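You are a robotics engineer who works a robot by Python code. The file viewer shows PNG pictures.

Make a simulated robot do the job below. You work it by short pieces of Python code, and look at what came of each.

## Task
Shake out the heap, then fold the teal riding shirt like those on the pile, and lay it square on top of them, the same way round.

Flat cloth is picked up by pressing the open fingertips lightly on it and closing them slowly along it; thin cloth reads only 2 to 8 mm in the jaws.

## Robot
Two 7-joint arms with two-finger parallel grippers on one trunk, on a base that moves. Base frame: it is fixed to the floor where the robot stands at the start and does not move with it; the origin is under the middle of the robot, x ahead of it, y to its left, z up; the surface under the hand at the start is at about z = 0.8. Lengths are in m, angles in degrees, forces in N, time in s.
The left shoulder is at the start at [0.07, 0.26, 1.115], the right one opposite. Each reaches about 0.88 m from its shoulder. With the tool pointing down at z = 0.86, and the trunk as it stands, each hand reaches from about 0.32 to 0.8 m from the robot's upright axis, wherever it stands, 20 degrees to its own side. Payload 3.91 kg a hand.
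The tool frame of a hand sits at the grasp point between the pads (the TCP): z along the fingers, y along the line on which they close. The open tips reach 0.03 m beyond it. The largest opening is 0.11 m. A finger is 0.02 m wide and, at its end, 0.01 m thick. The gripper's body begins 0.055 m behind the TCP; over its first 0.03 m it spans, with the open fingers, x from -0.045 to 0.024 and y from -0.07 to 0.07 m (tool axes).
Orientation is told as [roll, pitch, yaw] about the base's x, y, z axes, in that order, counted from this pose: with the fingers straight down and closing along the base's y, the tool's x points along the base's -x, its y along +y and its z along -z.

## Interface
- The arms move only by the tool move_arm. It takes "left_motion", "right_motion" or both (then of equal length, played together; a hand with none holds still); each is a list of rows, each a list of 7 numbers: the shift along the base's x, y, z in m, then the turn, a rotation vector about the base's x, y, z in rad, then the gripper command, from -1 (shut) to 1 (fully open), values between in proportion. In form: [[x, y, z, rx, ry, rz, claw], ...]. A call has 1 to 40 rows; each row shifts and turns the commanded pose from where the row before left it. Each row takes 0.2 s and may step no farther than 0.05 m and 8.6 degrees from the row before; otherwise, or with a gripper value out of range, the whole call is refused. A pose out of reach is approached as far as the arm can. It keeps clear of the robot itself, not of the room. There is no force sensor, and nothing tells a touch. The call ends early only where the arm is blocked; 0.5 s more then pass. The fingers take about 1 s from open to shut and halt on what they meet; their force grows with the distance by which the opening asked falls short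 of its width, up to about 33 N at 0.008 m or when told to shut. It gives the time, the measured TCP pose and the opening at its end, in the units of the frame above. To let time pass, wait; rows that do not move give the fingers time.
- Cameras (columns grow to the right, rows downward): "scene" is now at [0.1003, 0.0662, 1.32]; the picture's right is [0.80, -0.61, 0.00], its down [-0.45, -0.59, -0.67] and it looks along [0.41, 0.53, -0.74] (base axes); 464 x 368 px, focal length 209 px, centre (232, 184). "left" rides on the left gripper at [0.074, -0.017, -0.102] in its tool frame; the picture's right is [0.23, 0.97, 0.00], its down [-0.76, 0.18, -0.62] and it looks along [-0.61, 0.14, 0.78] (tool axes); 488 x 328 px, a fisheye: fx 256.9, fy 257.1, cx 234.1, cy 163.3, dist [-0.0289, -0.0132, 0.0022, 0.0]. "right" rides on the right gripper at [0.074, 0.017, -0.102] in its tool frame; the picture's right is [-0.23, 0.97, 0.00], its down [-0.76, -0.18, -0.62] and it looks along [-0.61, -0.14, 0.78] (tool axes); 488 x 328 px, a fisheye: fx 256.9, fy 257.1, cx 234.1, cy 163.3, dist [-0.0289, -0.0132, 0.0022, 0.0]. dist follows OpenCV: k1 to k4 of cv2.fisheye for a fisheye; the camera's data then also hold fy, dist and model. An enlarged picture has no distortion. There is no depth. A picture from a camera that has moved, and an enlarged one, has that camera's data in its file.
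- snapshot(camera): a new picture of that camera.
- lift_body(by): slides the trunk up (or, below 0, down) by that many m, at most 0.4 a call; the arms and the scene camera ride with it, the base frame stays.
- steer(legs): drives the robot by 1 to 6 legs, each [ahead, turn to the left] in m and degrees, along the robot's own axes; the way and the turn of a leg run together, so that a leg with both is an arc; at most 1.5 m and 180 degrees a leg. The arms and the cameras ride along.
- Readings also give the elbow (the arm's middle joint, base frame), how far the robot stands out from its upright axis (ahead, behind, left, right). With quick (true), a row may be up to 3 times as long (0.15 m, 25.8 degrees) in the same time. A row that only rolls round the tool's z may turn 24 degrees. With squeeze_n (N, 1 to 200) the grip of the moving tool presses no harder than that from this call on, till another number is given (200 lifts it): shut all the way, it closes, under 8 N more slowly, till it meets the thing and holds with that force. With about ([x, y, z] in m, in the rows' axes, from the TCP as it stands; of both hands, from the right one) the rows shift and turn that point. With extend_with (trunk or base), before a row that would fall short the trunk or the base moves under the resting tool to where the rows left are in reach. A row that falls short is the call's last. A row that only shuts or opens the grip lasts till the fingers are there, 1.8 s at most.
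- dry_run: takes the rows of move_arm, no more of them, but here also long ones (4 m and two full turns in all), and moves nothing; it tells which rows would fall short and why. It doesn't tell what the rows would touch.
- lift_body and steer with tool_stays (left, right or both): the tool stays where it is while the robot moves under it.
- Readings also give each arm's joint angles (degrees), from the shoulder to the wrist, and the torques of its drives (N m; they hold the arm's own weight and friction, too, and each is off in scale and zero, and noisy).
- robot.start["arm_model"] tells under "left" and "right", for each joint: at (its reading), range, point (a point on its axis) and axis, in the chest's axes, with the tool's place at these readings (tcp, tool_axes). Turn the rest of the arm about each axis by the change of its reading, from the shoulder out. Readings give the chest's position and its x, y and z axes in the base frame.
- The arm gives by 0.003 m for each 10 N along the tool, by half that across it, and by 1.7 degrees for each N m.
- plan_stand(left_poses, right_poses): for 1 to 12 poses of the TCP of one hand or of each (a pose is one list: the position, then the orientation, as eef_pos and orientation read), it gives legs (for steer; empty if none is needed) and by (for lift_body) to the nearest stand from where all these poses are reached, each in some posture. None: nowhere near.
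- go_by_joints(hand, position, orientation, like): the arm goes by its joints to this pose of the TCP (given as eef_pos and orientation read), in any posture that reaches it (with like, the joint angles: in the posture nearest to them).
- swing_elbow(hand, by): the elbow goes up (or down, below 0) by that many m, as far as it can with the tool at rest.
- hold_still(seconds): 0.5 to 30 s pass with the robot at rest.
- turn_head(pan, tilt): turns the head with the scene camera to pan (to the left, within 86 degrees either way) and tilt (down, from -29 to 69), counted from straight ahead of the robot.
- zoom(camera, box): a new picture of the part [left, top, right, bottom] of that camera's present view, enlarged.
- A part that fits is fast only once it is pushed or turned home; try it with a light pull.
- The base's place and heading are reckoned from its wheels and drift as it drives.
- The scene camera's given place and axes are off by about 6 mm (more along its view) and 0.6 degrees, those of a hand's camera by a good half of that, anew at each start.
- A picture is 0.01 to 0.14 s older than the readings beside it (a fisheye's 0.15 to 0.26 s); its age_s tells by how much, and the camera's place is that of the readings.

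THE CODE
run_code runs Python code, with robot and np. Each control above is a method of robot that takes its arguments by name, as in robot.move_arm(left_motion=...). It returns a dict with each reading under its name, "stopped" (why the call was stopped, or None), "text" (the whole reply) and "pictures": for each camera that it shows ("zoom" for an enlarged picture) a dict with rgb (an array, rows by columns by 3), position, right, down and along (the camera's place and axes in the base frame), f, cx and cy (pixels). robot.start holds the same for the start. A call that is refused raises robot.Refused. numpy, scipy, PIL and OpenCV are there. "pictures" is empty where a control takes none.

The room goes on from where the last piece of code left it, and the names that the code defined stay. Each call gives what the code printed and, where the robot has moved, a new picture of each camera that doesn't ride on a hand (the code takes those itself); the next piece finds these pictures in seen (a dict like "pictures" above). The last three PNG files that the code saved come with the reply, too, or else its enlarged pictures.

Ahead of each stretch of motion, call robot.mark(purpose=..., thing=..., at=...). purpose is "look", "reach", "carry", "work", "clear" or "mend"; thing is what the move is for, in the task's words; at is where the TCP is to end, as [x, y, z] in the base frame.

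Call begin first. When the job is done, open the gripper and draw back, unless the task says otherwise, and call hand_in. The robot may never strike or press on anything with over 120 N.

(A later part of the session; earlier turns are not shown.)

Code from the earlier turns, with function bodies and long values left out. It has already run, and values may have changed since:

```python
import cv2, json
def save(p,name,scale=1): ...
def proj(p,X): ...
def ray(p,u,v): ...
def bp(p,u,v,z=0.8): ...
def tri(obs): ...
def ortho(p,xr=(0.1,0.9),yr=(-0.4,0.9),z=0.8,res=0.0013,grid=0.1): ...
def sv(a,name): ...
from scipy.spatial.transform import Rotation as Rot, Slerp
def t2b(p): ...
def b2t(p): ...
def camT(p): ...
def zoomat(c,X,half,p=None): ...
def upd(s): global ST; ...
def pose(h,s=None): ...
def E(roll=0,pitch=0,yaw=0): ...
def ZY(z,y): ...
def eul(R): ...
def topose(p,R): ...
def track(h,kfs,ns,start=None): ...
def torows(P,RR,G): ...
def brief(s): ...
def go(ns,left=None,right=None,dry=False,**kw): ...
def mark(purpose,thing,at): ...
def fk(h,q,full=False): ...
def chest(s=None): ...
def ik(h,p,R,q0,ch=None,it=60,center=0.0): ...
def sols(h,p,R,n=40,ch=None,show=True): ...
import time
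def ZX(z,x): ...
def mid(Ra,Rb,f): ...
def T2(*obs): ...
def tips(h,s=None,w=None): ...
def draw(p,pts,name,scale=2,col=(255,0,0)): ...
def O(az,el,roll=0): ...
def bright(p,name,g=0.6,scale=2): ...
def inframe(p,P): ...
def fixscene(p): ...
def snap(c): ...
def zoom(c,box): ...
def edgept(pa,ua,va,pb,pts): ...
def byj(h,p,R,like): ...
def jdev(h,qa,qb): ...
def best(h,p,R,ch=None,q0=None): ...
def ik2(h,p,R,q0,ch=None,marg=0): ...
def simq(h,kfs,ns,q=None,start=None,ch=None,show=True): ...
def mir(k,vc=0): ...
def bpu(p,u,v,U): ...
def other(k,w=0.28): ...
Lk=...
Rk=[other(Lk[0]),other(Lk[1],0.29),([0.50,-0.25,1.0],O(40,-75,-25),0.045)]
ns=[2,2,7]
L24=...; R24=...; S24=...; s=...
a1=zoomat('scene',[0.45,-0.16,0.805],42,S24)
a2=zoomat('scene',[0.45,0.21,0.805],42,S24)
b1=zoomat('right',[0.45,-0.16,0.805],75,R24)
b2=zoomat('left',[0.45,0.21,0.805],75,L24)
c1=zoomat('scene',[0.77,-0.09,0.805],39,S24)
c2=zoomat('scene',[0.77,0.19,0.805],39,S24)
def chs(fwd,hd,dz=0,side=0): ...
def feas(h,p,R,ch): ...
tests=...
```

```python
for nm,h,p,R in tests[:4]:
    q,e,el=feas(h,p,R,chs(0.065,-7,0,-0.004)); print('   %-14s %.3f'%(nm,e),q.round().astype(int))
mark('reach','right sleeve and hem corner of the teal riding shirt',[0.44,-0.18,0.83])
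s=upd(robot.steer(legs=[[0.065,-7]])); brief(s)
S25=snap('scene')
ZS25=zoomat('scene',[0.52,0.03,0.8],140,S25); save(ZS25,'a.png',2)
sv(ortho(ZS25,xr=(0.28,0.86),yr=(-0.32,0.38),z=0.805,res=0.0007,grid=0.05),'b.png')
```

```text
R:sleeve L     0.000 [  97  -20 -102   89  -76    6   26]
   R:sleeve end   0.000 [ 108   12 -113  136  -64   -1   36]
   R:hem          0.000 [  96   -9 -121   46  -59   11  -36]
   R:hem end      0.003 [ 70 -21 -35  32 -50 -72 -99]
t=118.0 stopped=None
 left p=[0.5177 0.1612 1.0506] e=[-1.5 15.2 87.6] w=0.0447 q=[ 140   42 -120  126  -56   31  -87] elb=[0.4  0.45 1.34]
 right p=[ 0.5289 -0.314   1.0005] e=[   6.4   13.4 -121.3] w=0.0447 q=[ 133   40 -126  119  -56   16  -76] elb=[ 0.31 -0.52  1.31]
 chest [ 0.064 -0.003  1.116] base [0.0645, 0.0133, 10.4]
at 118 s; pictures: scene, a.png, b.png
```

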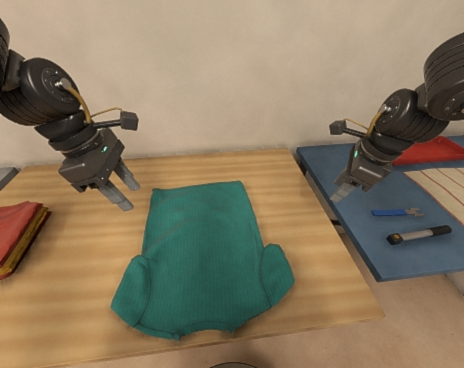

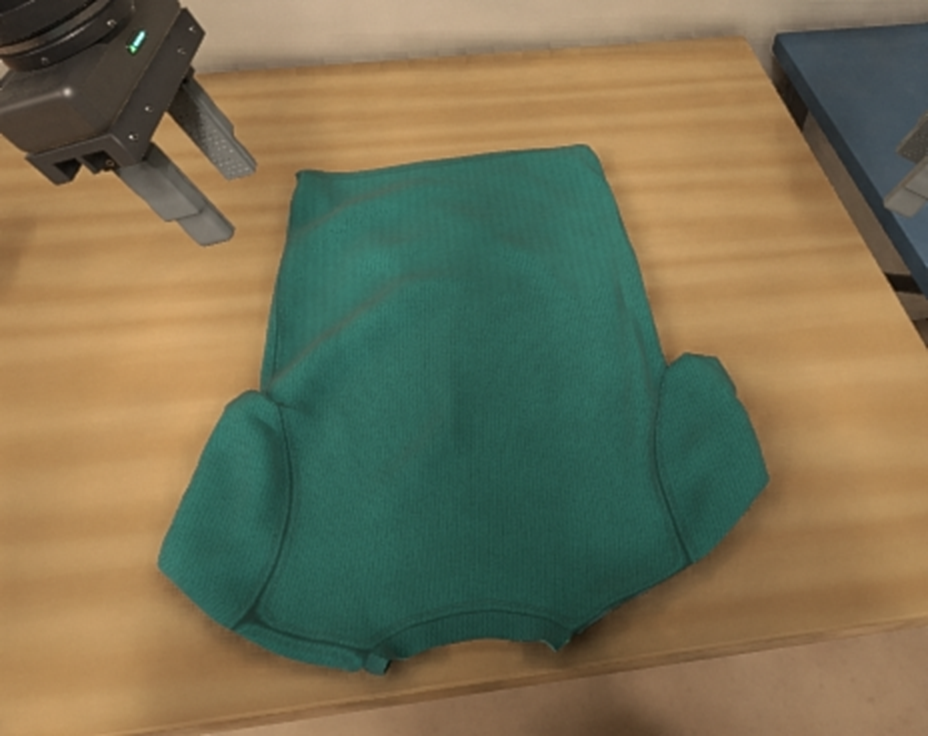

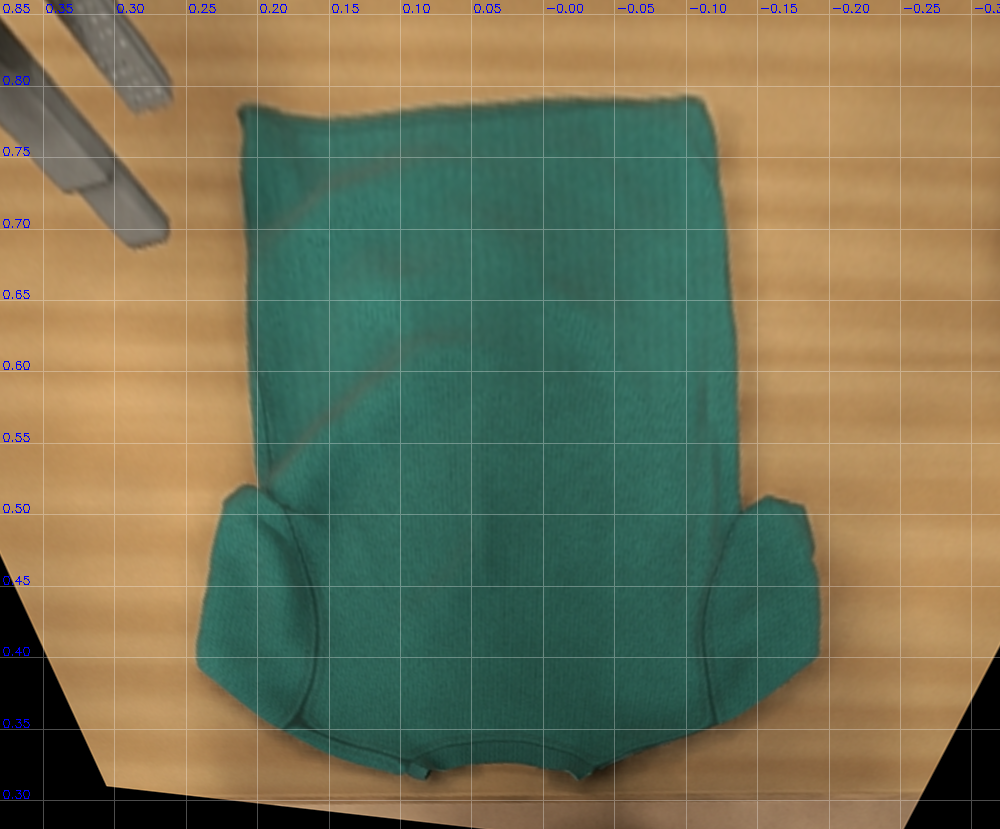

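```python
def K(tip,R,w=None): return (np.asarray(tip,float)-0.03*R[:,2],R,w)
RA=O(0,-90,0); RB=O(3,-62,0)
Lk=[K([0.46,-0.08,0.93],O(-25,-85,0),0.047),K([0.425,-0.182,0.85],RA,0.047)]
Rk=[K([0.70,-0.17,0.92],O(20,-66,-8),0.047),K([0.752,-0.1125,0.85],RB,0.047)]
ns=[8,4]
ql=simq('left',Lk,ns); qr=simq('right',Rk,ns)
Lf=[K([0.425,-0.182,0.80],RA),K([0.425,-0.06,0.88],RA),K([0.425,0.04,0.815],O(-90,-60,-90))]
Rf=[K([0.755,-0.1125,0.803],RB),K([0.755,-0.05,0.84],O(5,-58,0)),K([0.755,-0.005,0.815],O(5,-55,0))]
print(eul(O(-90,-90,-90)),eul(RA))
simq('left',Lk+Lf,ns+[2,5,5]); simq('right',Rk+Rf,ns+[2,5,5])
s=go(ns+[2,5,5],left=Lk+Lf,right=Rk+Rf,dry=True)
```

```text
left 8 [ 126   -5 -110  114  -56   20   12] err 0.000 [0.46 0.15 1.33]
   left 12 [ 112  -22 -109   93  -62   20   33] err 0.000 [0.46 0.04 1.24]
   right 8 [ 115   14 -120   90  -50    6  -47] err 0.000 [ 0.43 -0.38  1.26]
   right 12 [ 104    0 -119   72  -53   -3  -25] err 0.000 [ 0.47 -0.29  1.19]
[  0.   0. 180.] [  0.   0. 180.]
   left 8 [ 126   -5 -110  114  -56   20   12] err 0.000 [0.46 0.15 1.33]
   left 12 [ 112  -22 -109   93  -62   19   33] err 0.000 [0.46 0.04 1.24]
   left 14 [ 101  -22 -107   89  -69   10   29] err 0.000 [0.48 0.04 1.17]
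   left 19 [109  -3 -98 118 -73  13  38] err 0.000 [0.51 0.15 1.24]
   left 24 [ 87  37 -98 141 -56 -19  14] err 0.000 [0.51 0.41 1.1 ]
   right 8 [ 115   14 -120   90  -50    6  -47] err 0.000 [ 0.43 -0.38  1.26]
   right 12 [ 104    0 -120   72  -53   -3  -25] err 0.000 [ 0.47 -0.29  1.19]
   right 14 [  99   -1 -122   69  -50   -6  -26] err 0.000 [ 0.48 -0.28  1.16]
   right 19 [ 102   -7 -119   69  -52   -8  -23] err 0.000 [ 0.47 -0.24  1.18]
   right 24 [  98  -13 -121   64  -51  -12  -21] err 0.000 [ 0.47 -0.2   1.15]
left rows 24 max step 0.040 max turn 8.5
right rows 24 max step 0.033 max turn 6.2
every row is in reach
at 118 s; pictures: scene
```

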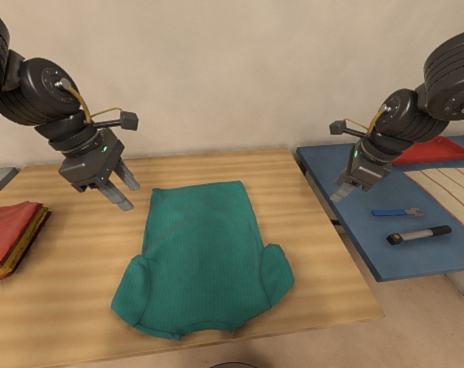

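```python
mark('reach','right sleeve and hem corner of the teal riding shirt',[0.425,-0.182,0.83])
s=go(ns,left=Lk,right=Rk)
def handview(h,X,name,land=None,half=95,zl=0.80):
    z=zoomat(h,X,half); tp=tips(h); ld=tp.copy()
    if land is not None: ld=ld+(np.asarray(land)-tp.mean(0))
    ld[:,2]=zl
    draw(z,list(ld),name); return z
ZL26=handview('left',[0.425,-0.182,0.81],'a.png'); ZR26=handview('right',[0.755,-0.1125,0.81],'b.png',land=[0.755,-0.1125,0.8])
print(s['left_joint torques'],s['right_joint torques'])
```

```text
t=121.1 stopped=None
 left p=[ 0.426  -0.1832  0.8799] e=[-2.000e-01  1.000e-01 -1.798e+02] w=0.0468 q=[ 114  -23 -111   93  -58   21   35] elb=[0.45 0.04 1.25]
 right p=[ 0.7387 -0.1138  0.8757] e=[  -0.3   28.1 -177.3] w=0.0468 q=[ 104    0 -119   73  -54   -4  -25] elb=[ 0.47 -0.29  1.19]
 chest [ 0.065 -0.004  1.116] base [0.0645, 0.0133, 10.4]
[18.7, 4.78, 6.62, -3.45, 0.18, -0.14, -0.14] [27.21, 2.18, 5.42, -4.43, 0.57, -0.38, -0.01]
at 121 s; pictures: scene, a.png, b.png
```

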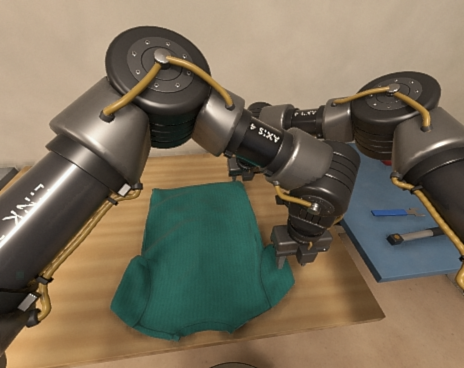

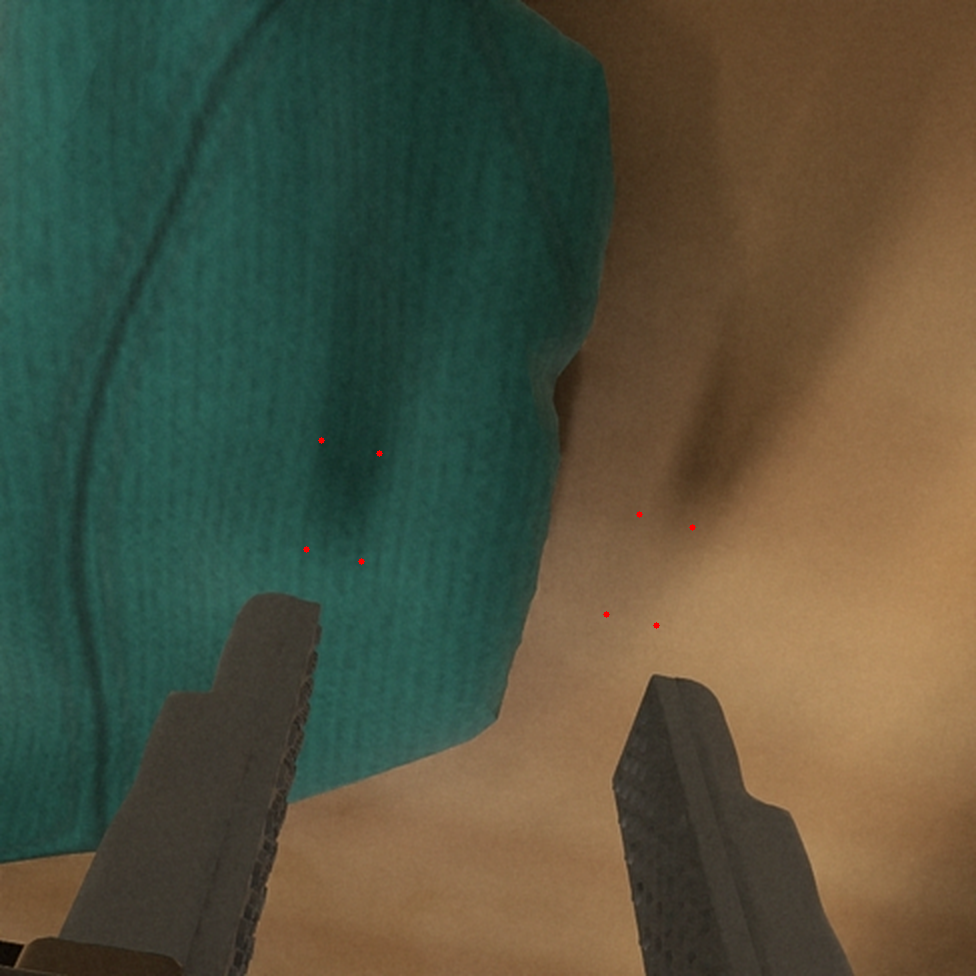

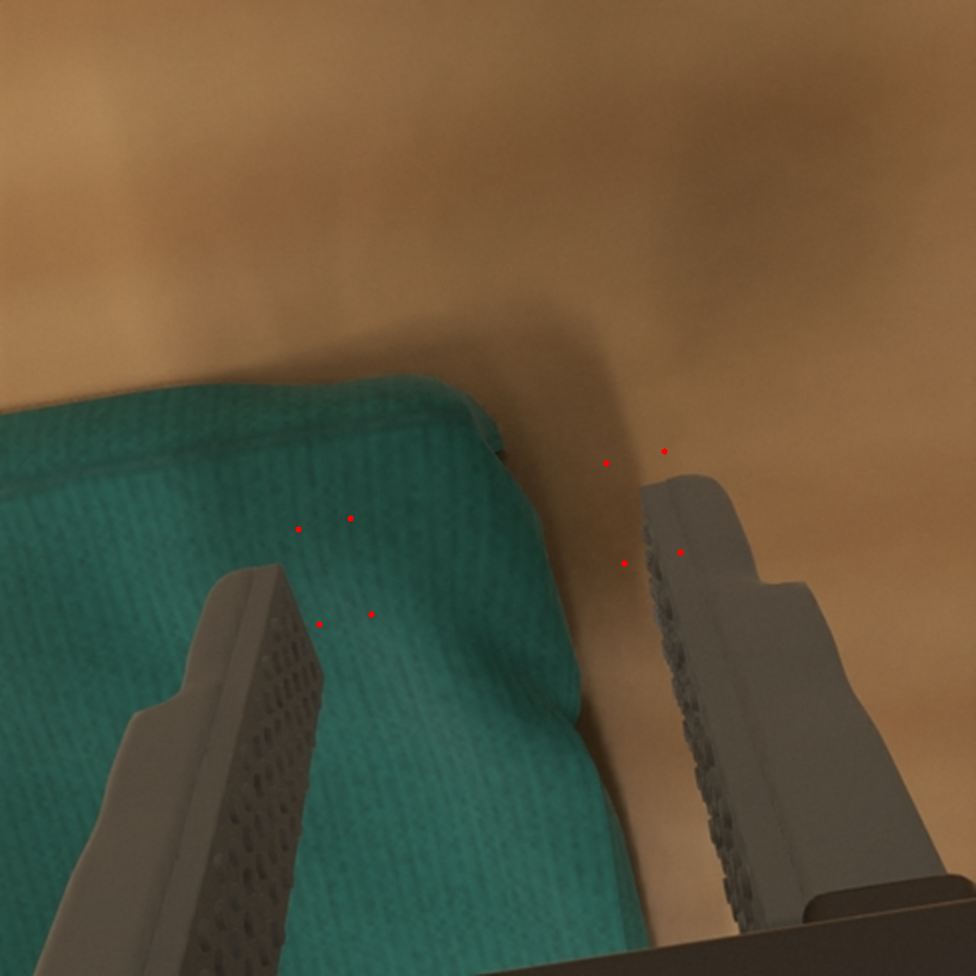

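```python
S26=snap('scene')
ZS26=zoomat('scene',[0.76,-0.10,0.81],39,S26); save(ZS26,'a.png',2)
T2((ZL26,497,718),(ZS25,768,482))
T2((ZR26,432,378),(ZS25,585,145))
# from the earlier scene zoom of the corner (c1 was shown at 1.5x, offset 696)
X,e=tri([(ZR26,432/2,378/2),(c1,(1083-696)/1.5,248/1.5)]); print(X.round(4),e)
X,e=tri([(ZR26,580/2,720/2),(c1,(1133-696)/1.5,335/1.5)]); print(X.round(4),e)
X,e=tri([(ZR26,640/2,940/2),(c1,(1160-696)/1.5,400/1.5)]); print(X.round(4),e)
```

```text
[ 0.3966 -0.1897  0.8123] [array([-0.6, -0.3]), array([ 0.2, -0. ])]
[ 0.7828 -0.1084  0.8109] [array([-0.1, -0.1]), array([ 0., -0.])]
[ 0.7832 -0.107   0.8112] [array([-4.7, -0.7]), array([2.3, 0.7])]
[ 0.7231 -0.1229  0.8131] [array([-6.8, -0.5]), array([3.8, 0.5])]
[ 0.6827 -0.1286  0.8142] [array([-5.4, -0.5]), array([3.2, 0.2])]
at 121 s; pictures: a.png
```

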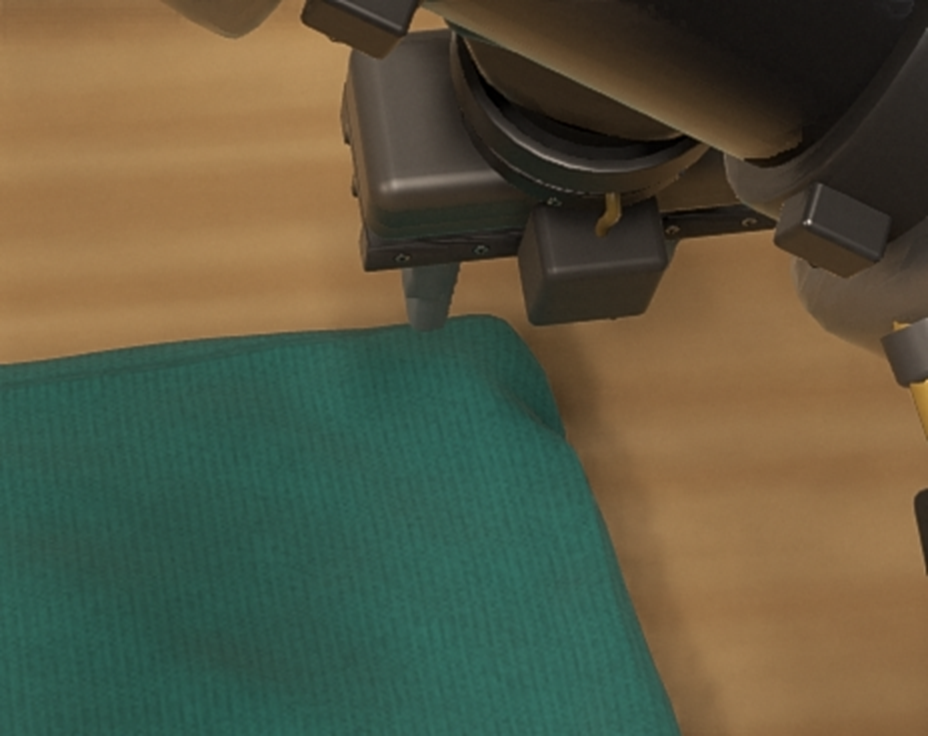

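```python
s=go([3],left=[K([0.422,-0.182,0.803],RA,0.047)],right=[K([0.755,-0.1115,0.805],RB,0.047)])
print(s['left_joint torques'],s['right_joint torques'])
bright(zoomat('left',[0.425,-0.182,0.81],110),'a.png',0.7)
s=go([6],left=[K([0.422,-0.164,0.803],RA,0.0)],right=[K([0.754,-0.0935,0.805],RB,0.0)])
print(s['left_joint torques'],s['right_joint torques'])
bright(zoomat('left',[0.425,-0.165,0.81],110),'b.png',0.7); bright(zoomat('right',[0.755,-0.095,0.81],110),'c.png',0.7)
```

```text
t=122.1 stopped=None
 left p=[ 0.4223 -0.1815  0.8342] e=[  0.2  -0.2 179.7] w=0.0465 q=[ 107  -23 -113   92  -59   15   33] elb=[0.47 0.03 1.2 ]
 right p=[ 0.7414 -0.1122  0.8331] e=[ 1.000e-01  2.820e+01 -1.771e+02] w=0.0465 q=[  99   -1 -121   70  -51   -6  -26] elb=[ 0.48 -0.28  1.16]
 chest [ 0.064 -0.004  1.116] base [0.0646, 0.0133, 10.4]
[17.62, 2.18, 6.4, -2.37, 0.07, 0.3, 0.03] [23.95, 0.89, 4.41, -2.81, 0.31, -0.04, -0.01]
t=123.7 stopped=None
 left p=[ 0.4214 -0.1651  0.8341] e=[  0.2   0.2 179.9] w=0.0081 q=[ 107  -21 -113   96  -59   13   35] elb=[0.47 0.04 1.21]
 right p=[ 0.7399 -0.0958  0.8332] e=[   0.5   27.9 -176.7] w=0.0036 q=[  99   -3 -120   68  -52   -6  -26] elb=[ 0.48 -0.27  1.16]
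 chest [ 0.064 -0.004  1.116] base [0.0646, 0.0133, 10.4]
[16.66, 2.91, 5.01, -1.24, -0.34, 0.33, 0.0] [22.73, -0.49, 4.69, -2.36, 0.4, 0.31, 0.03]
at 124 s; pictures: scene, a.png, b.png, c.png
```

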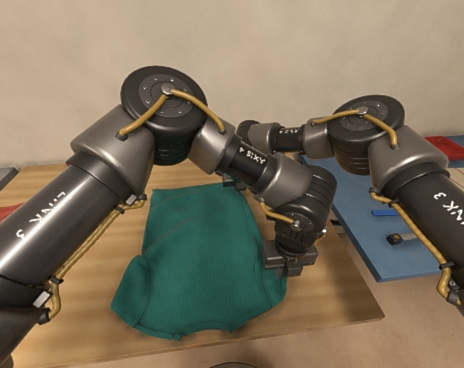

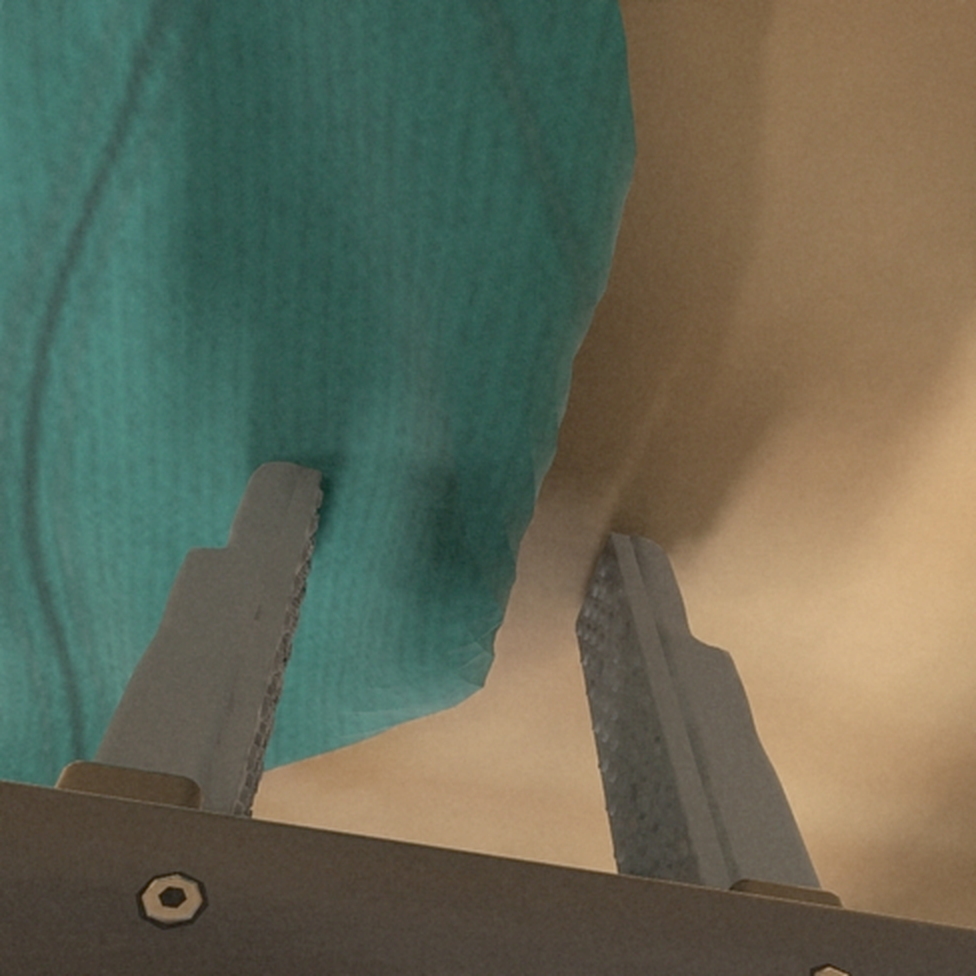

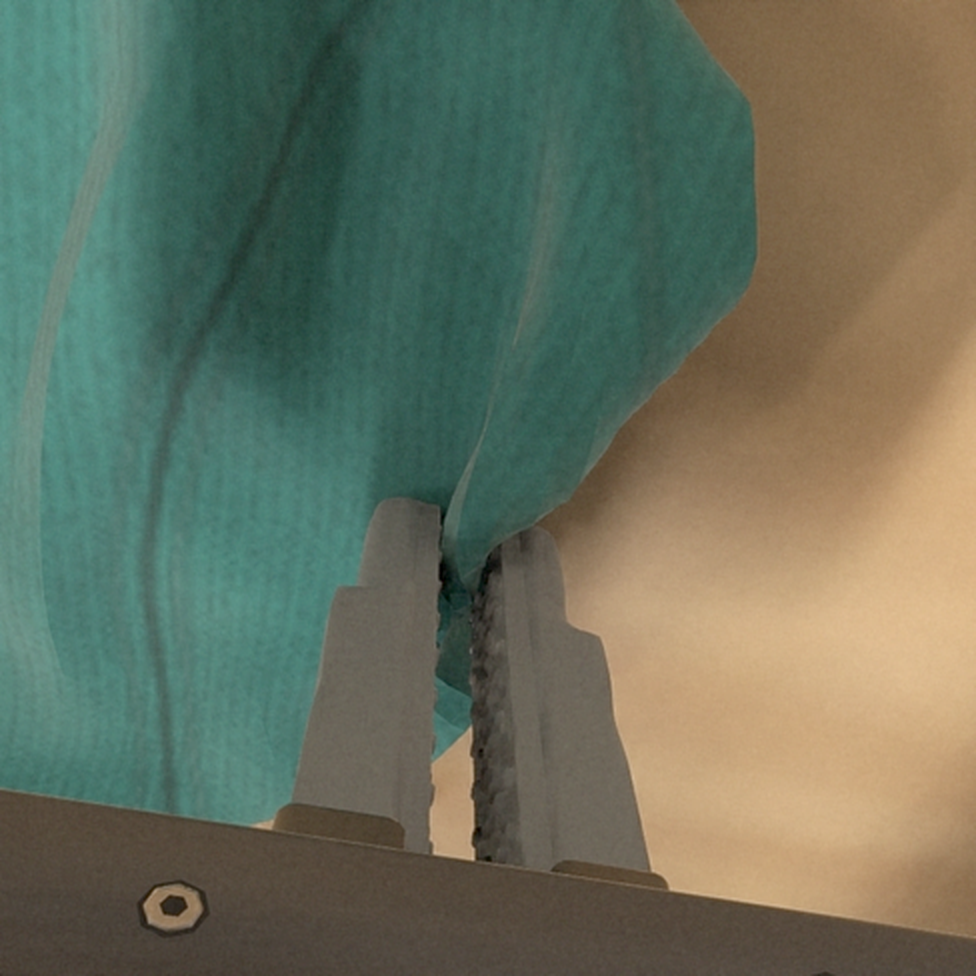

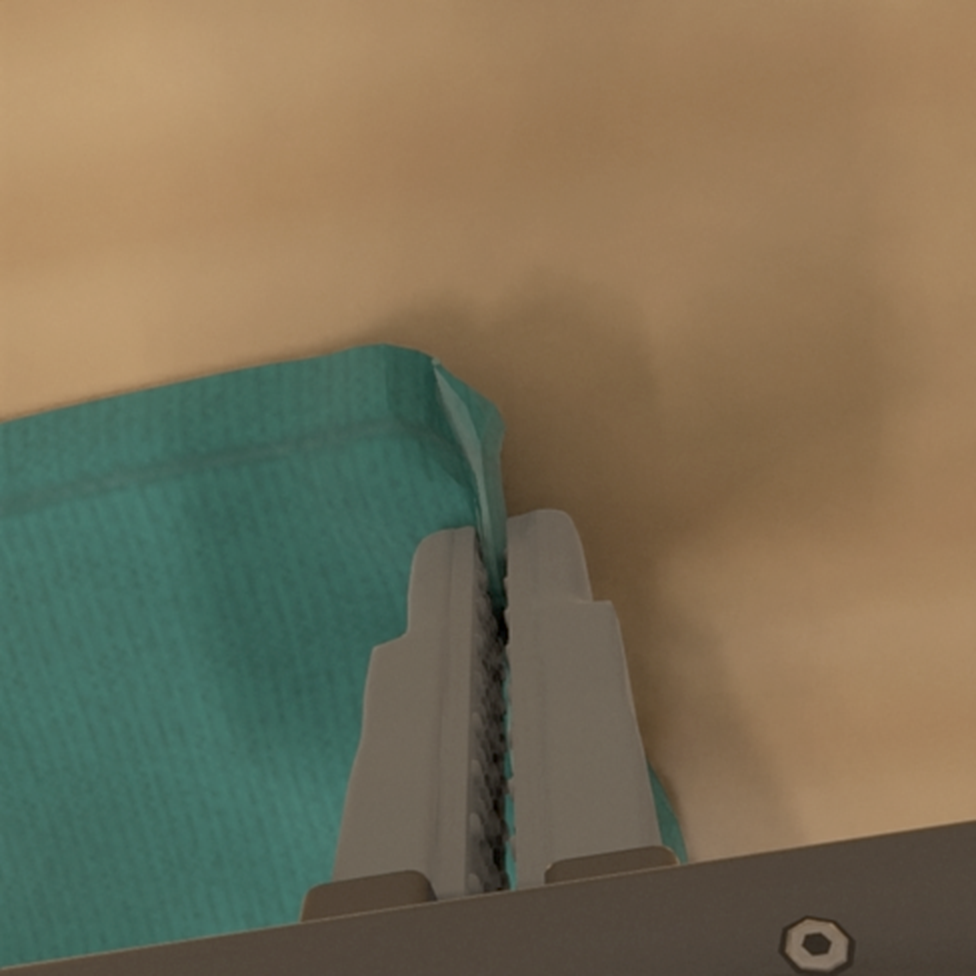

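```python
Lf=[K([0.422,-0.145,0.845],O(-90,-87,-90)),K([0.422,-0.065,0.885],O(-90,-76,-90)),K([0.421,0.0,0.86],O(-90,-66,-90)),K([0.42,0.027,0.825],O(-90,-62,-90))]
Rf=[K([0.754,-0.087,0.828],RB),K([0.754,-0.055,0.848],O(4,-59,0)),K([0.754,-0.026,0.84],O(4,-57,0)),K([0.754,-0.012,0.823],O(4,-56,0))]
ns=[3,4,3,3]
s=go(ns,left=Lf,right=Rf,dry=True)
assert 'every row' in s['text']
mark('work','fold the right side of the teal riding shirt',Lf[-1][0])
s=go(ns,left=Lf,right=Rf)
def look(tag='',xr=(0.28,0.86),yr=(-0.25,0.3),z=0.81,hands=True,c=[0.52,0.03,0.8],half=140):
    S=snap('scene'); Z=zoomat('scene',c,half,S); save(Z,'a.png',2)
    sv(ortho(Z,xr=xr,yr=yr,z=z,res=0.0007,grid=0.05),'b.png')
    Lp=snap('left');Rp=snap('right')
    if hands: sv(np.hstack([cv2.resize(x['rgb'],None,fx=1.5,fy=1.5,interpolation=cv2.INTER_CUBIC) for x in (Lp,Rp)]),'c.png')
    return Z,Lp,Rp
V27=look()
```

```text
left rows 13 max step 0.028 max turn 3.3
right rows 13 max step 0.011 max turn 0.8
every row is in reach
t=127.0 stopped=None
 left p=[0.4199 0.0421 0.8487] e=[ 2.760e+01 -1.000e-01 -1.798e+02] w=0.0036 q=[  98   30 -110  142  -48  -20   20] elb=[0.53 0.37 1.15]
 right p=[ 0.7373 -0.012   0.8443] e=[  -0.5   33.7 -176.3] w=0.0036 q=[  98  -12 -119   64  -53  -11  -21] elb=[ 0.48 -0.21  1.15]
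 chest [ 0.065 -0.004  1.116] base [0.0646, 0.0133, 10.4]
at 127 s; pictures: scene, a.png, b.png, c.png
```

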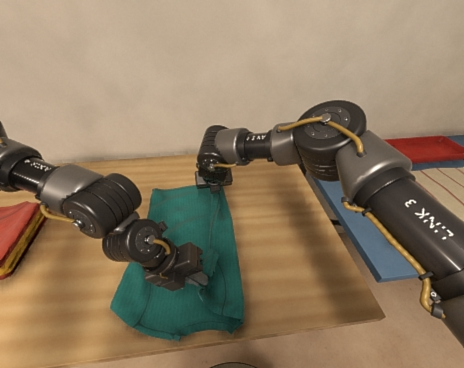

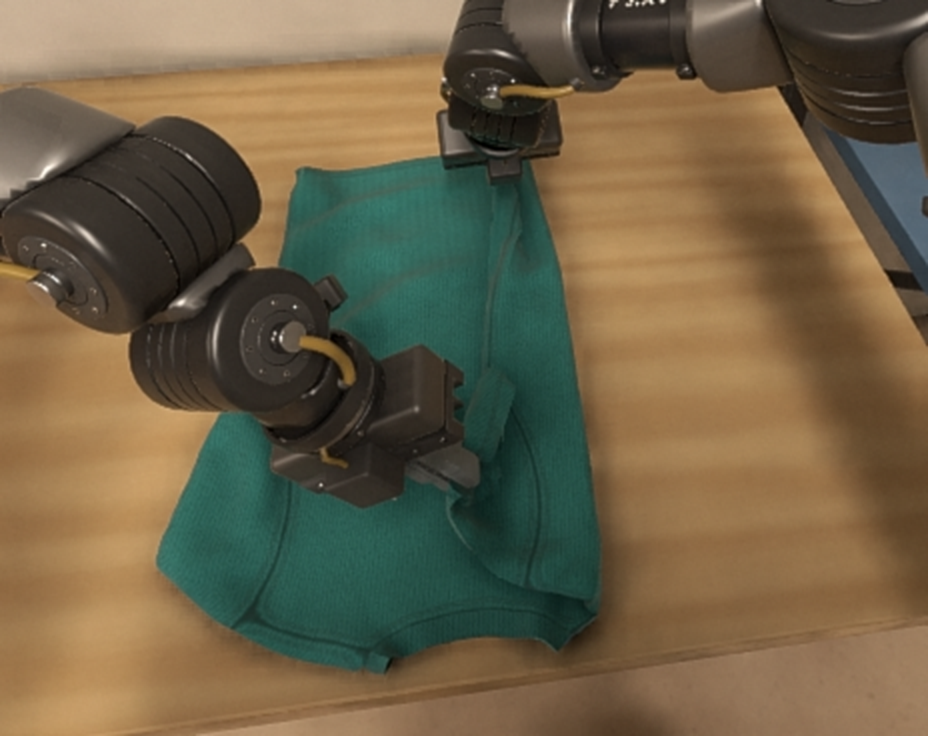

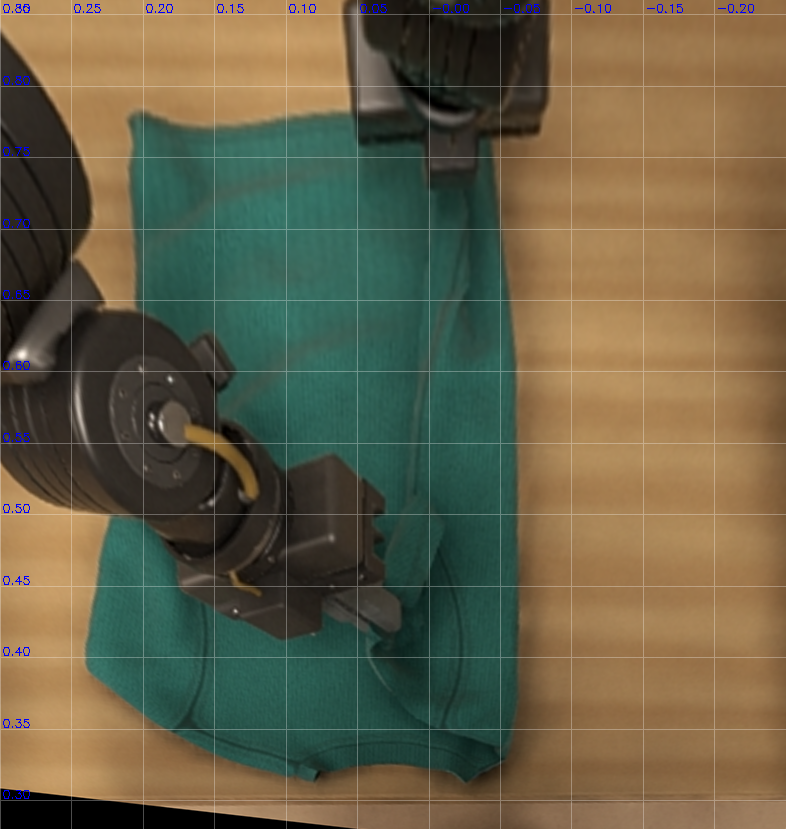

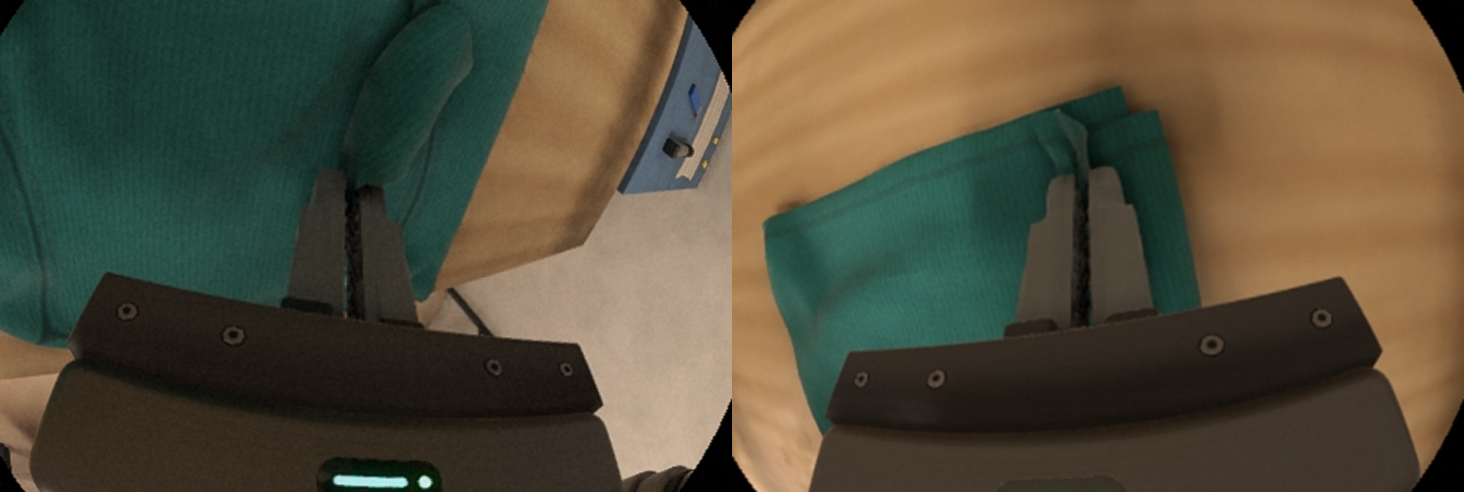

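```python
RAe=O(-90,-62,-90); RBe=O(4,-56,0)
Lf=[K([0.42,0.028,0.818],RAe,0.0),K([0.42,0.040,0.824],RAe,0.032),K([0.42,0.075,0.836],O(-90,-66,-90),0.035),K([0.43,0.13,0.93],O(-90,-75,-90),0.047)]
Rf=[K([0.754,-0.012,0.816],RBe,0.0),K([0.754,0.0,0.816],RBe,0.03),K([0.752,0.025,0.826],RBe,0.032),K([0.70,0.0,0.92],O(10,-58,0),0.047)]
ns=[1,3,3,4]
s=go(ns,left=Lf,right=Rf,dry=True)
assert 'every row' in s['text']
mark('clear','right flap of the teal riding shirt',Lf[-1][0])
s=go(ns,left=Lf,right=Rf)
time.sleep(1)
V28=look()
```

```text
left rows 11 max step 0.034 max turn 2.3
right rows 11 max step 0.036 max turn 1.6
left hand would fall short: row 8, 9, 10 (row 8: joint 3, 4 at its end (1 is at the shoulder); short by 0.023 m and 2.0 degrees; the last pose is in reach with the trunk moved by -0.05 m; with extend_with the robot looks for a place from which the rows are in reach)
Traceback (most recent call last):
  File "code71", line 7, in <module>
    assert 'every row' in s['text']
           ^^^^^^^^^^^^^^^^^^^^^^^^
AssertionError
at 127 s; pictures: scene
```

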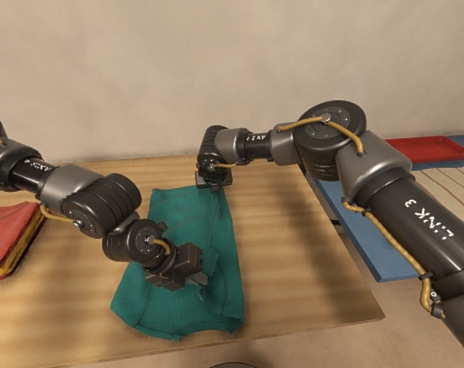

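```python
Lf=[K([0.42,0.028,0.818],RAe,0.0),K([0.42,0.040,0.824],O(-90,-64,-90),0.032),K([0.425,0.075,0.836],O(-90,-72,-90),0.035),K([0.53,0.15,0.95],O(-45,-80,-45),0.047)]
Rf[-1]=K([0.66,-0.06,0.94],O(10,-65,0),0.047)
ns=[1,3,3,6]
s=go(ns,left=Lf,right=Rf,dry=True)
assert 'every row' in s['text']
mark('clear','right flap of the teal riding shirt',Lf[-1][0])
s=go(ns,left=Lf,right=Rf)
time.sleep(1)
V28=look()
```

```text
left rows 13 max step 0.036 max turn 2.7
right rows 13 max step 0.038 max turn 1.8
every row is in reach
t=130.6 stopped=None
 left p=[0.5269 0.1541 0.98  ] e=[   7.3    6.8 -179.9] w=0.0468 q=[ 128   37 -115  131  -64   14   10] elb=[0.45 0.42 1.3 ]
 right p=[ 0.6476 -0.0618  0.9673] e=[  -0.2   25.3 -169.7] w=0.0465 q=[ 112    2 -104   91  -68   -2  -17] elb=[ 0.46 -0.3   1.25]
 chest [ 0.065 -0.004  1.115] base [0.0645, 0.0133, 10.4]
at 131 s; pictures: scene, a.png, b.png, c.png
```

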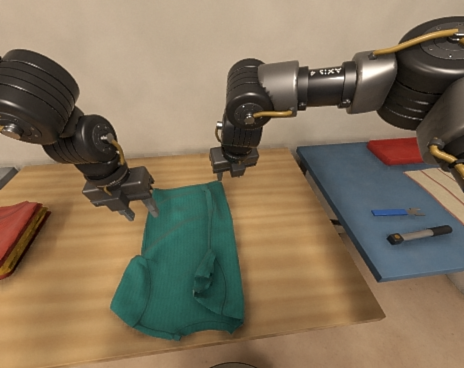

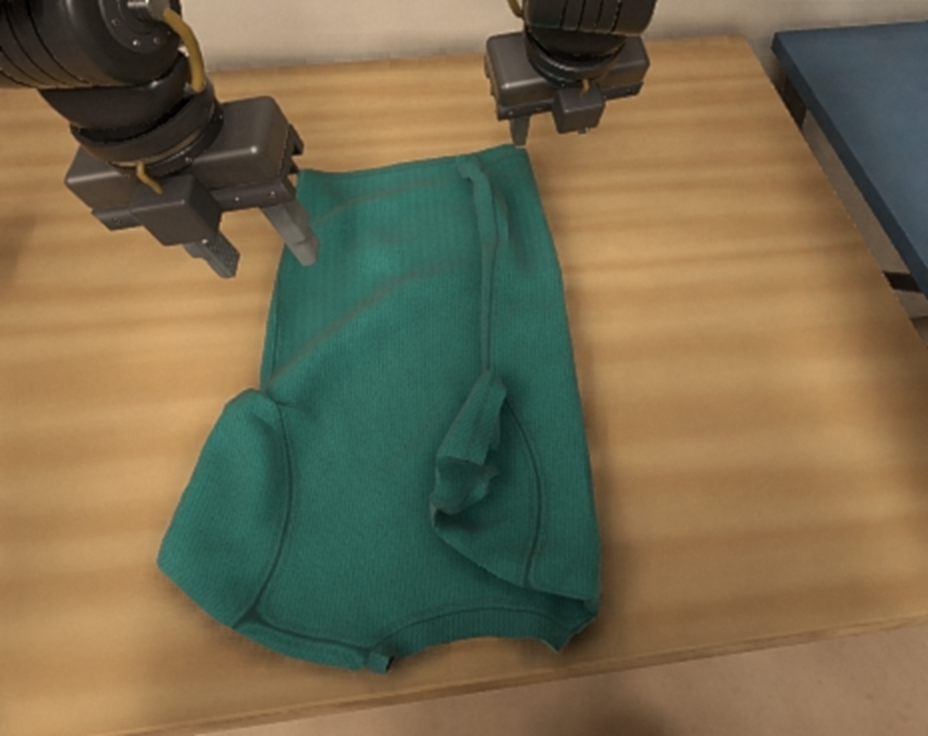

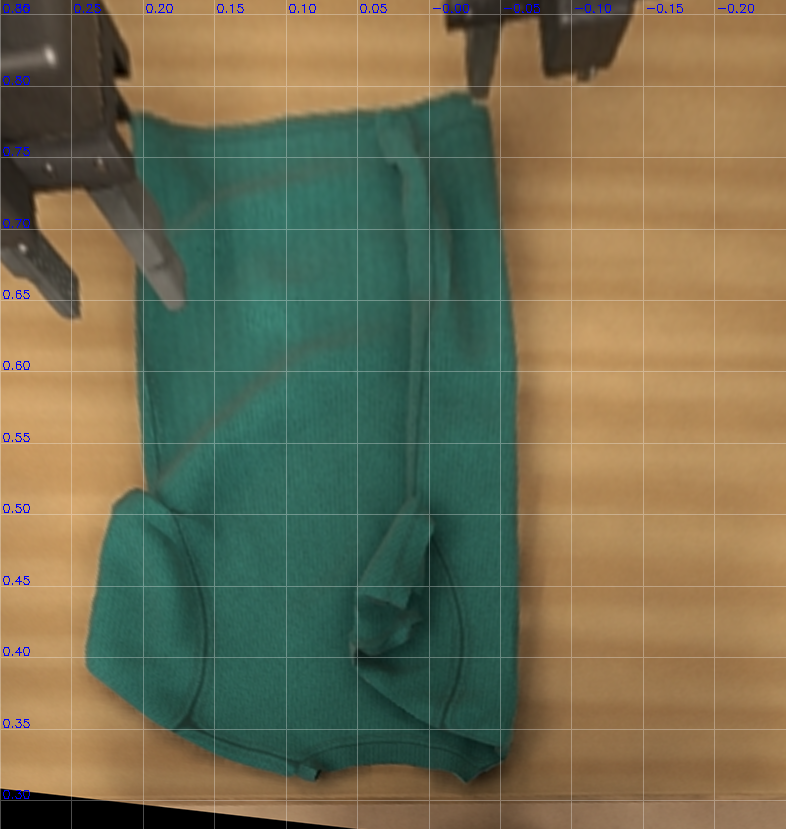

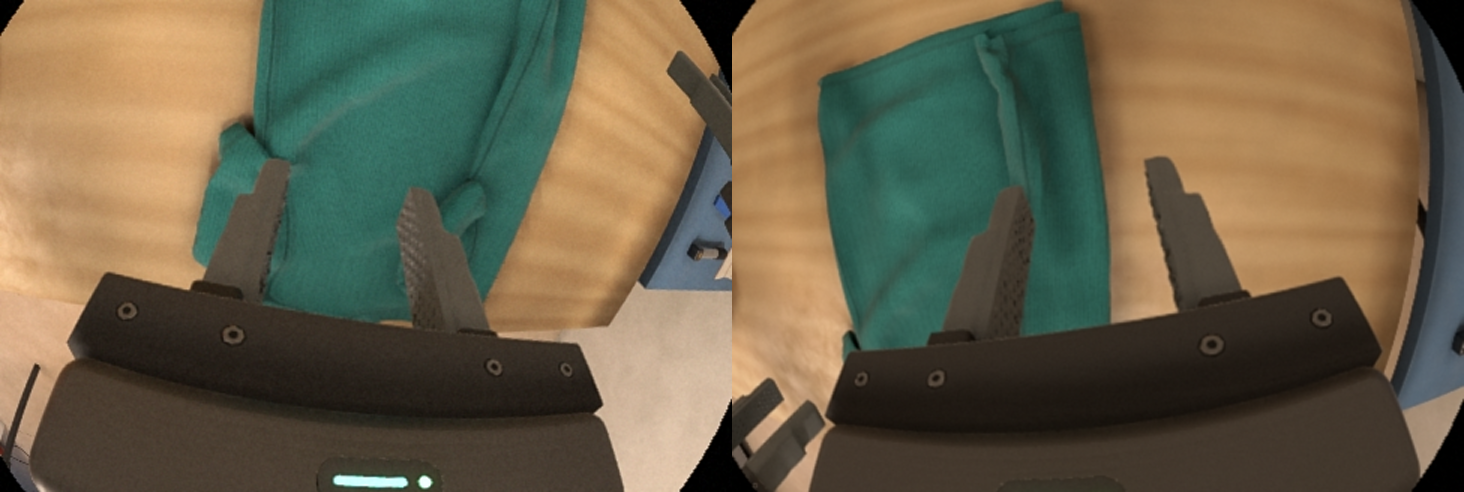

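```python
ZS28=zoomat('scene',[0.43,0.02,0.82],39); bright(ZS28,'a.png',0.8)
ZL28=zoomat('left',[0.44,0.02,0.82],60); bright(ZL28,'b.png',0.7)
ZR28=zoomat('right',[0.72,0.0,0.81],80); bright(ZR28,'c.png',0.7)
```

```text
at 131 s; pictures: a.png, b.png, c.png
```

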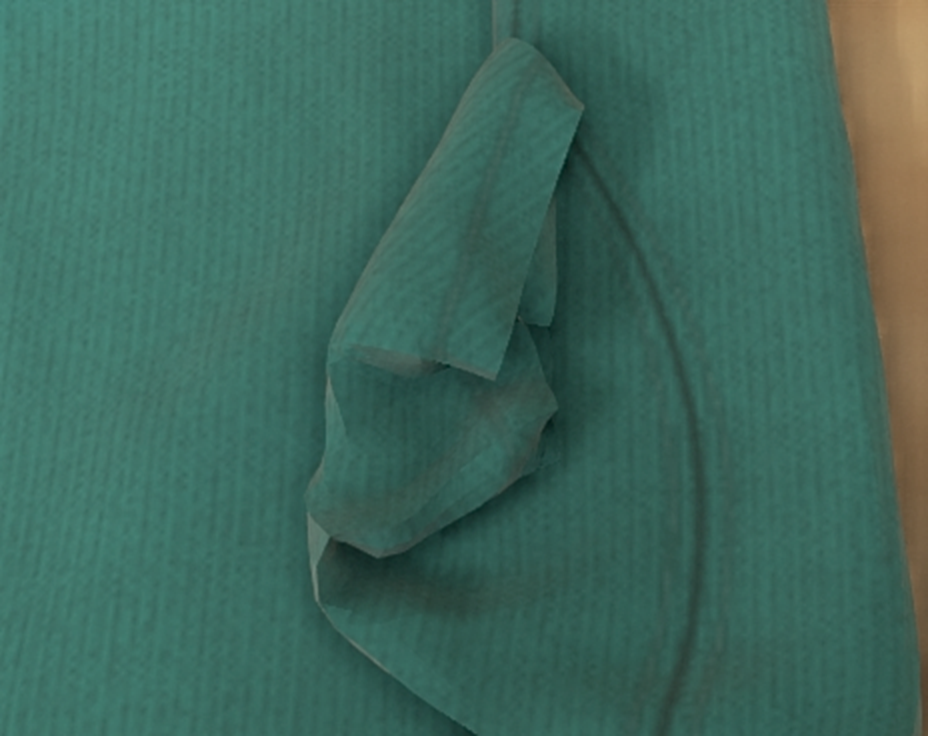

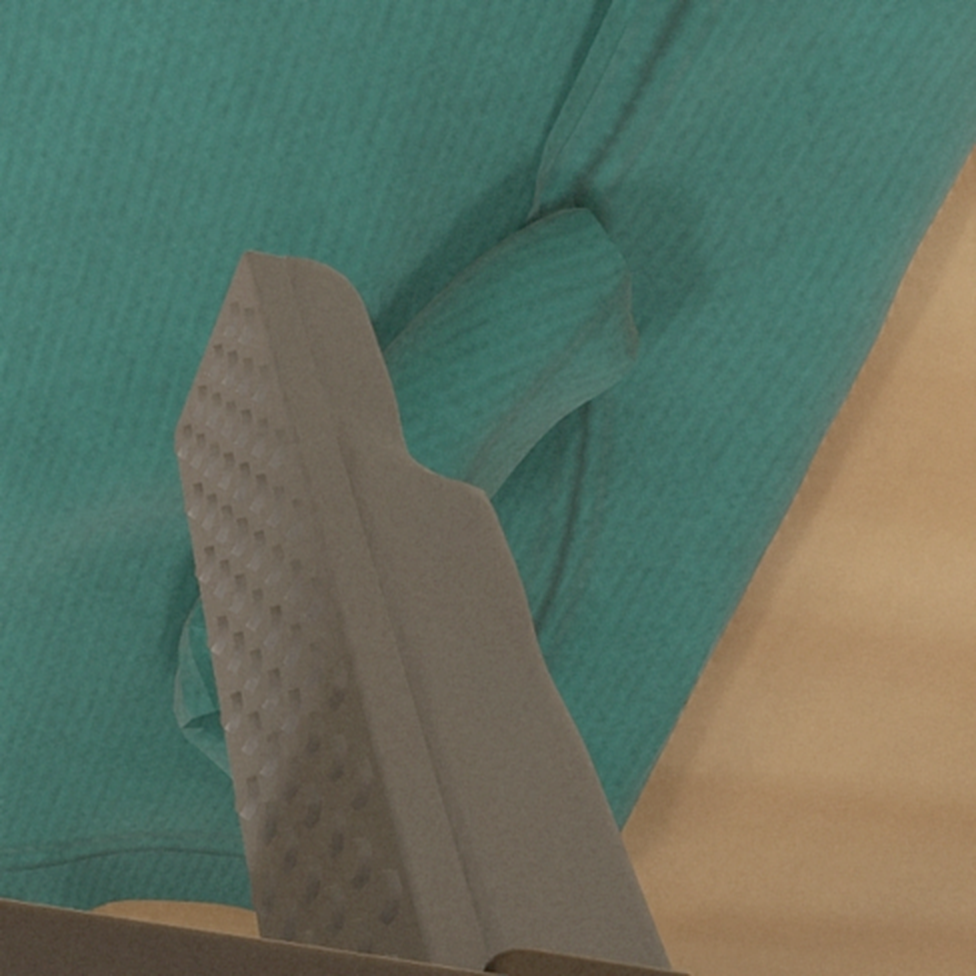

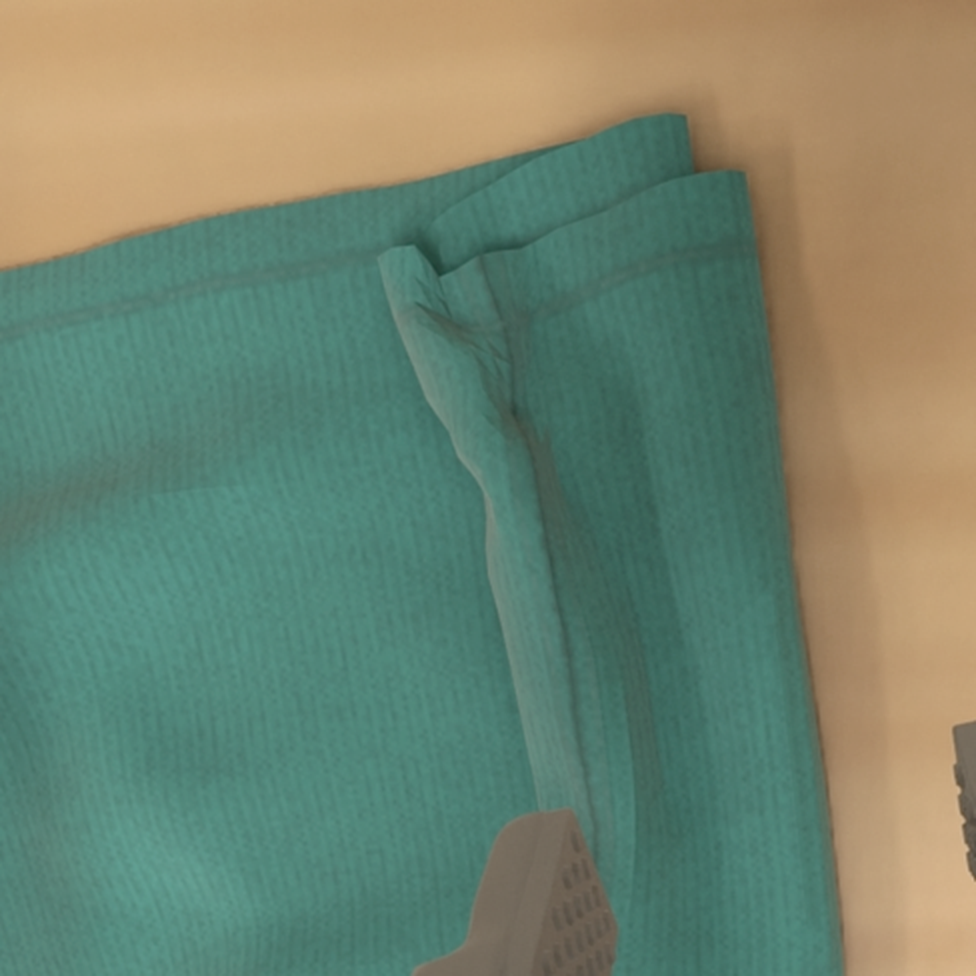

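```python
T2((ZS28,583,107),(ZL28,635,352)); T2((ZS28,515,40),(ZL28,585,208)); T2((ZS28,318,600),(ZL28,185,730))
print('armhole seam'); 
for px in ((625,210),(660,290),(690,390)): edgept(ZS28,*px,ZL28,[(592,400),(560,570),][:2] if px[1]<380 else [(575,520),(535,640)])
for px,z in (((497,378),0.835),((556,408),0.825),((552,325),0.825),((380,556),0.83),((700,480),0.81),((305,500),0.82)): print(px,bp(ZS28,px[0]/2,px[1]/2,z).round(3))
```

```text
[ 0.4791 -0.0024  0.828 ] [array([-6.6,  6.9]), array([12. , -3.2])]
[0.5007 0.0126 0.821 ] [array([-7.5,  7.6]), array([14.2, -4.2])]
[0.3872 0.0529 0.8242] [array([-7.1,  5.1]), array([ 7.6, -2.2])]
armhole seam
[ 0.4621 -0.0094  0.8129] 30.1 [592. 400.]
[ 0.4533 -0.0178  0.7967] 9.2 [592. 400.]
[ 0.4289 -0.0224  0.8013] 9.1 [575. 520.]
(497, 378) [0.422 0.014 0.835]
(556, 408) [0.419 0.004 0.825]
(552, 325) [0.436 0.004 0.825]
(380, 556) [0.393 0.038 0.83 ]
(700, 480) [ 0.408 -0.024  0.81 ]
(305, 500) [0.409 0.054 0.82 ]
at 131 s; pictures: none, as the robot has not moved
```

```python
Rs=O(90,-85,0)
Rk=[K([0.47,-0.04,0.865],O(75,-84,0),0.027),K([0.444,-0.028,0.815],Rs,0.027),K([0.444,0.04,0.814],O(90,-80,0)),K([0.442,0.105,0.817],O(90,-74,0)),K([0.44,0.135,0.87],O(80,-70,0),0.035)]
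Lk=[K([0.63,0.15,0.96],O(-20,-72,-20),0.047),K([0.68,0.14,0.96],O(-10,-68,-10)),K([0.71,0.12,0.955],O(-10,-65,-10)),K([0.72,0.10,0.95]  ,O(-10,-64,-10)),(None,)]
ns=[8,3,4,4,3]
simq('right',Rk,ns)
s=go(ns,left=Lk,right=Rk,dry=True)
assert 'every row' in s['text']
mark('mend','curled right sleeve of the teal riding shirt',Rk[3][0])
s=go(ns,left=Lk,right=Rk)
time.sleep(1)
V29=look()
```

```text
right 8 [ 110    1 -105  114  -63    9  -59] err 0.000 [ 0.46 -0.29  1.24]
   right 11 [ 105   -3 -109  115  -61    4  -70] err 0.000 [ 0.47 -0.27  1.2 ]
   right 15 [ 103   -9 -107  108  -59    3  -70] err 0.000 [ 0.47 -0.23  1.19]
   right 19 [ 101  -14 -105  102  -55    2  -71] err 0.000 [ 0.47 -0.2   1.18]
   right 22 [105 -15 -98 103 -58   1 -57] err 0.000 [ 0.46 -0.19  1.2 ]
left rows 22 max step 0.018 max turn 1.8
right rows 22 max step 0.030 max turn 8.4
every row is in reach
t=135.7 stopped=None
 left p=[0.7071 0.1022 0.9764] e=[   5.1   25.5 -178.7] w=0.0468 q=[ 119   23 -118  100  -62   -1   -7] elb=[0.5  0.33 1.28]
 right p=[0.4389 0.1244 0.8981] e=[   0.3   19.7 -100.1] w=0.0345 q=[105 -15 -99 103 -58   1 -57] elb=[ 0.46 -0.19  1.21]
 chest [ 0.065 -0.004  1.115] base [0.0646, 0.0133, 10.4]
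at 136 s; pictures: scene, a.png, b.png, c.png
```

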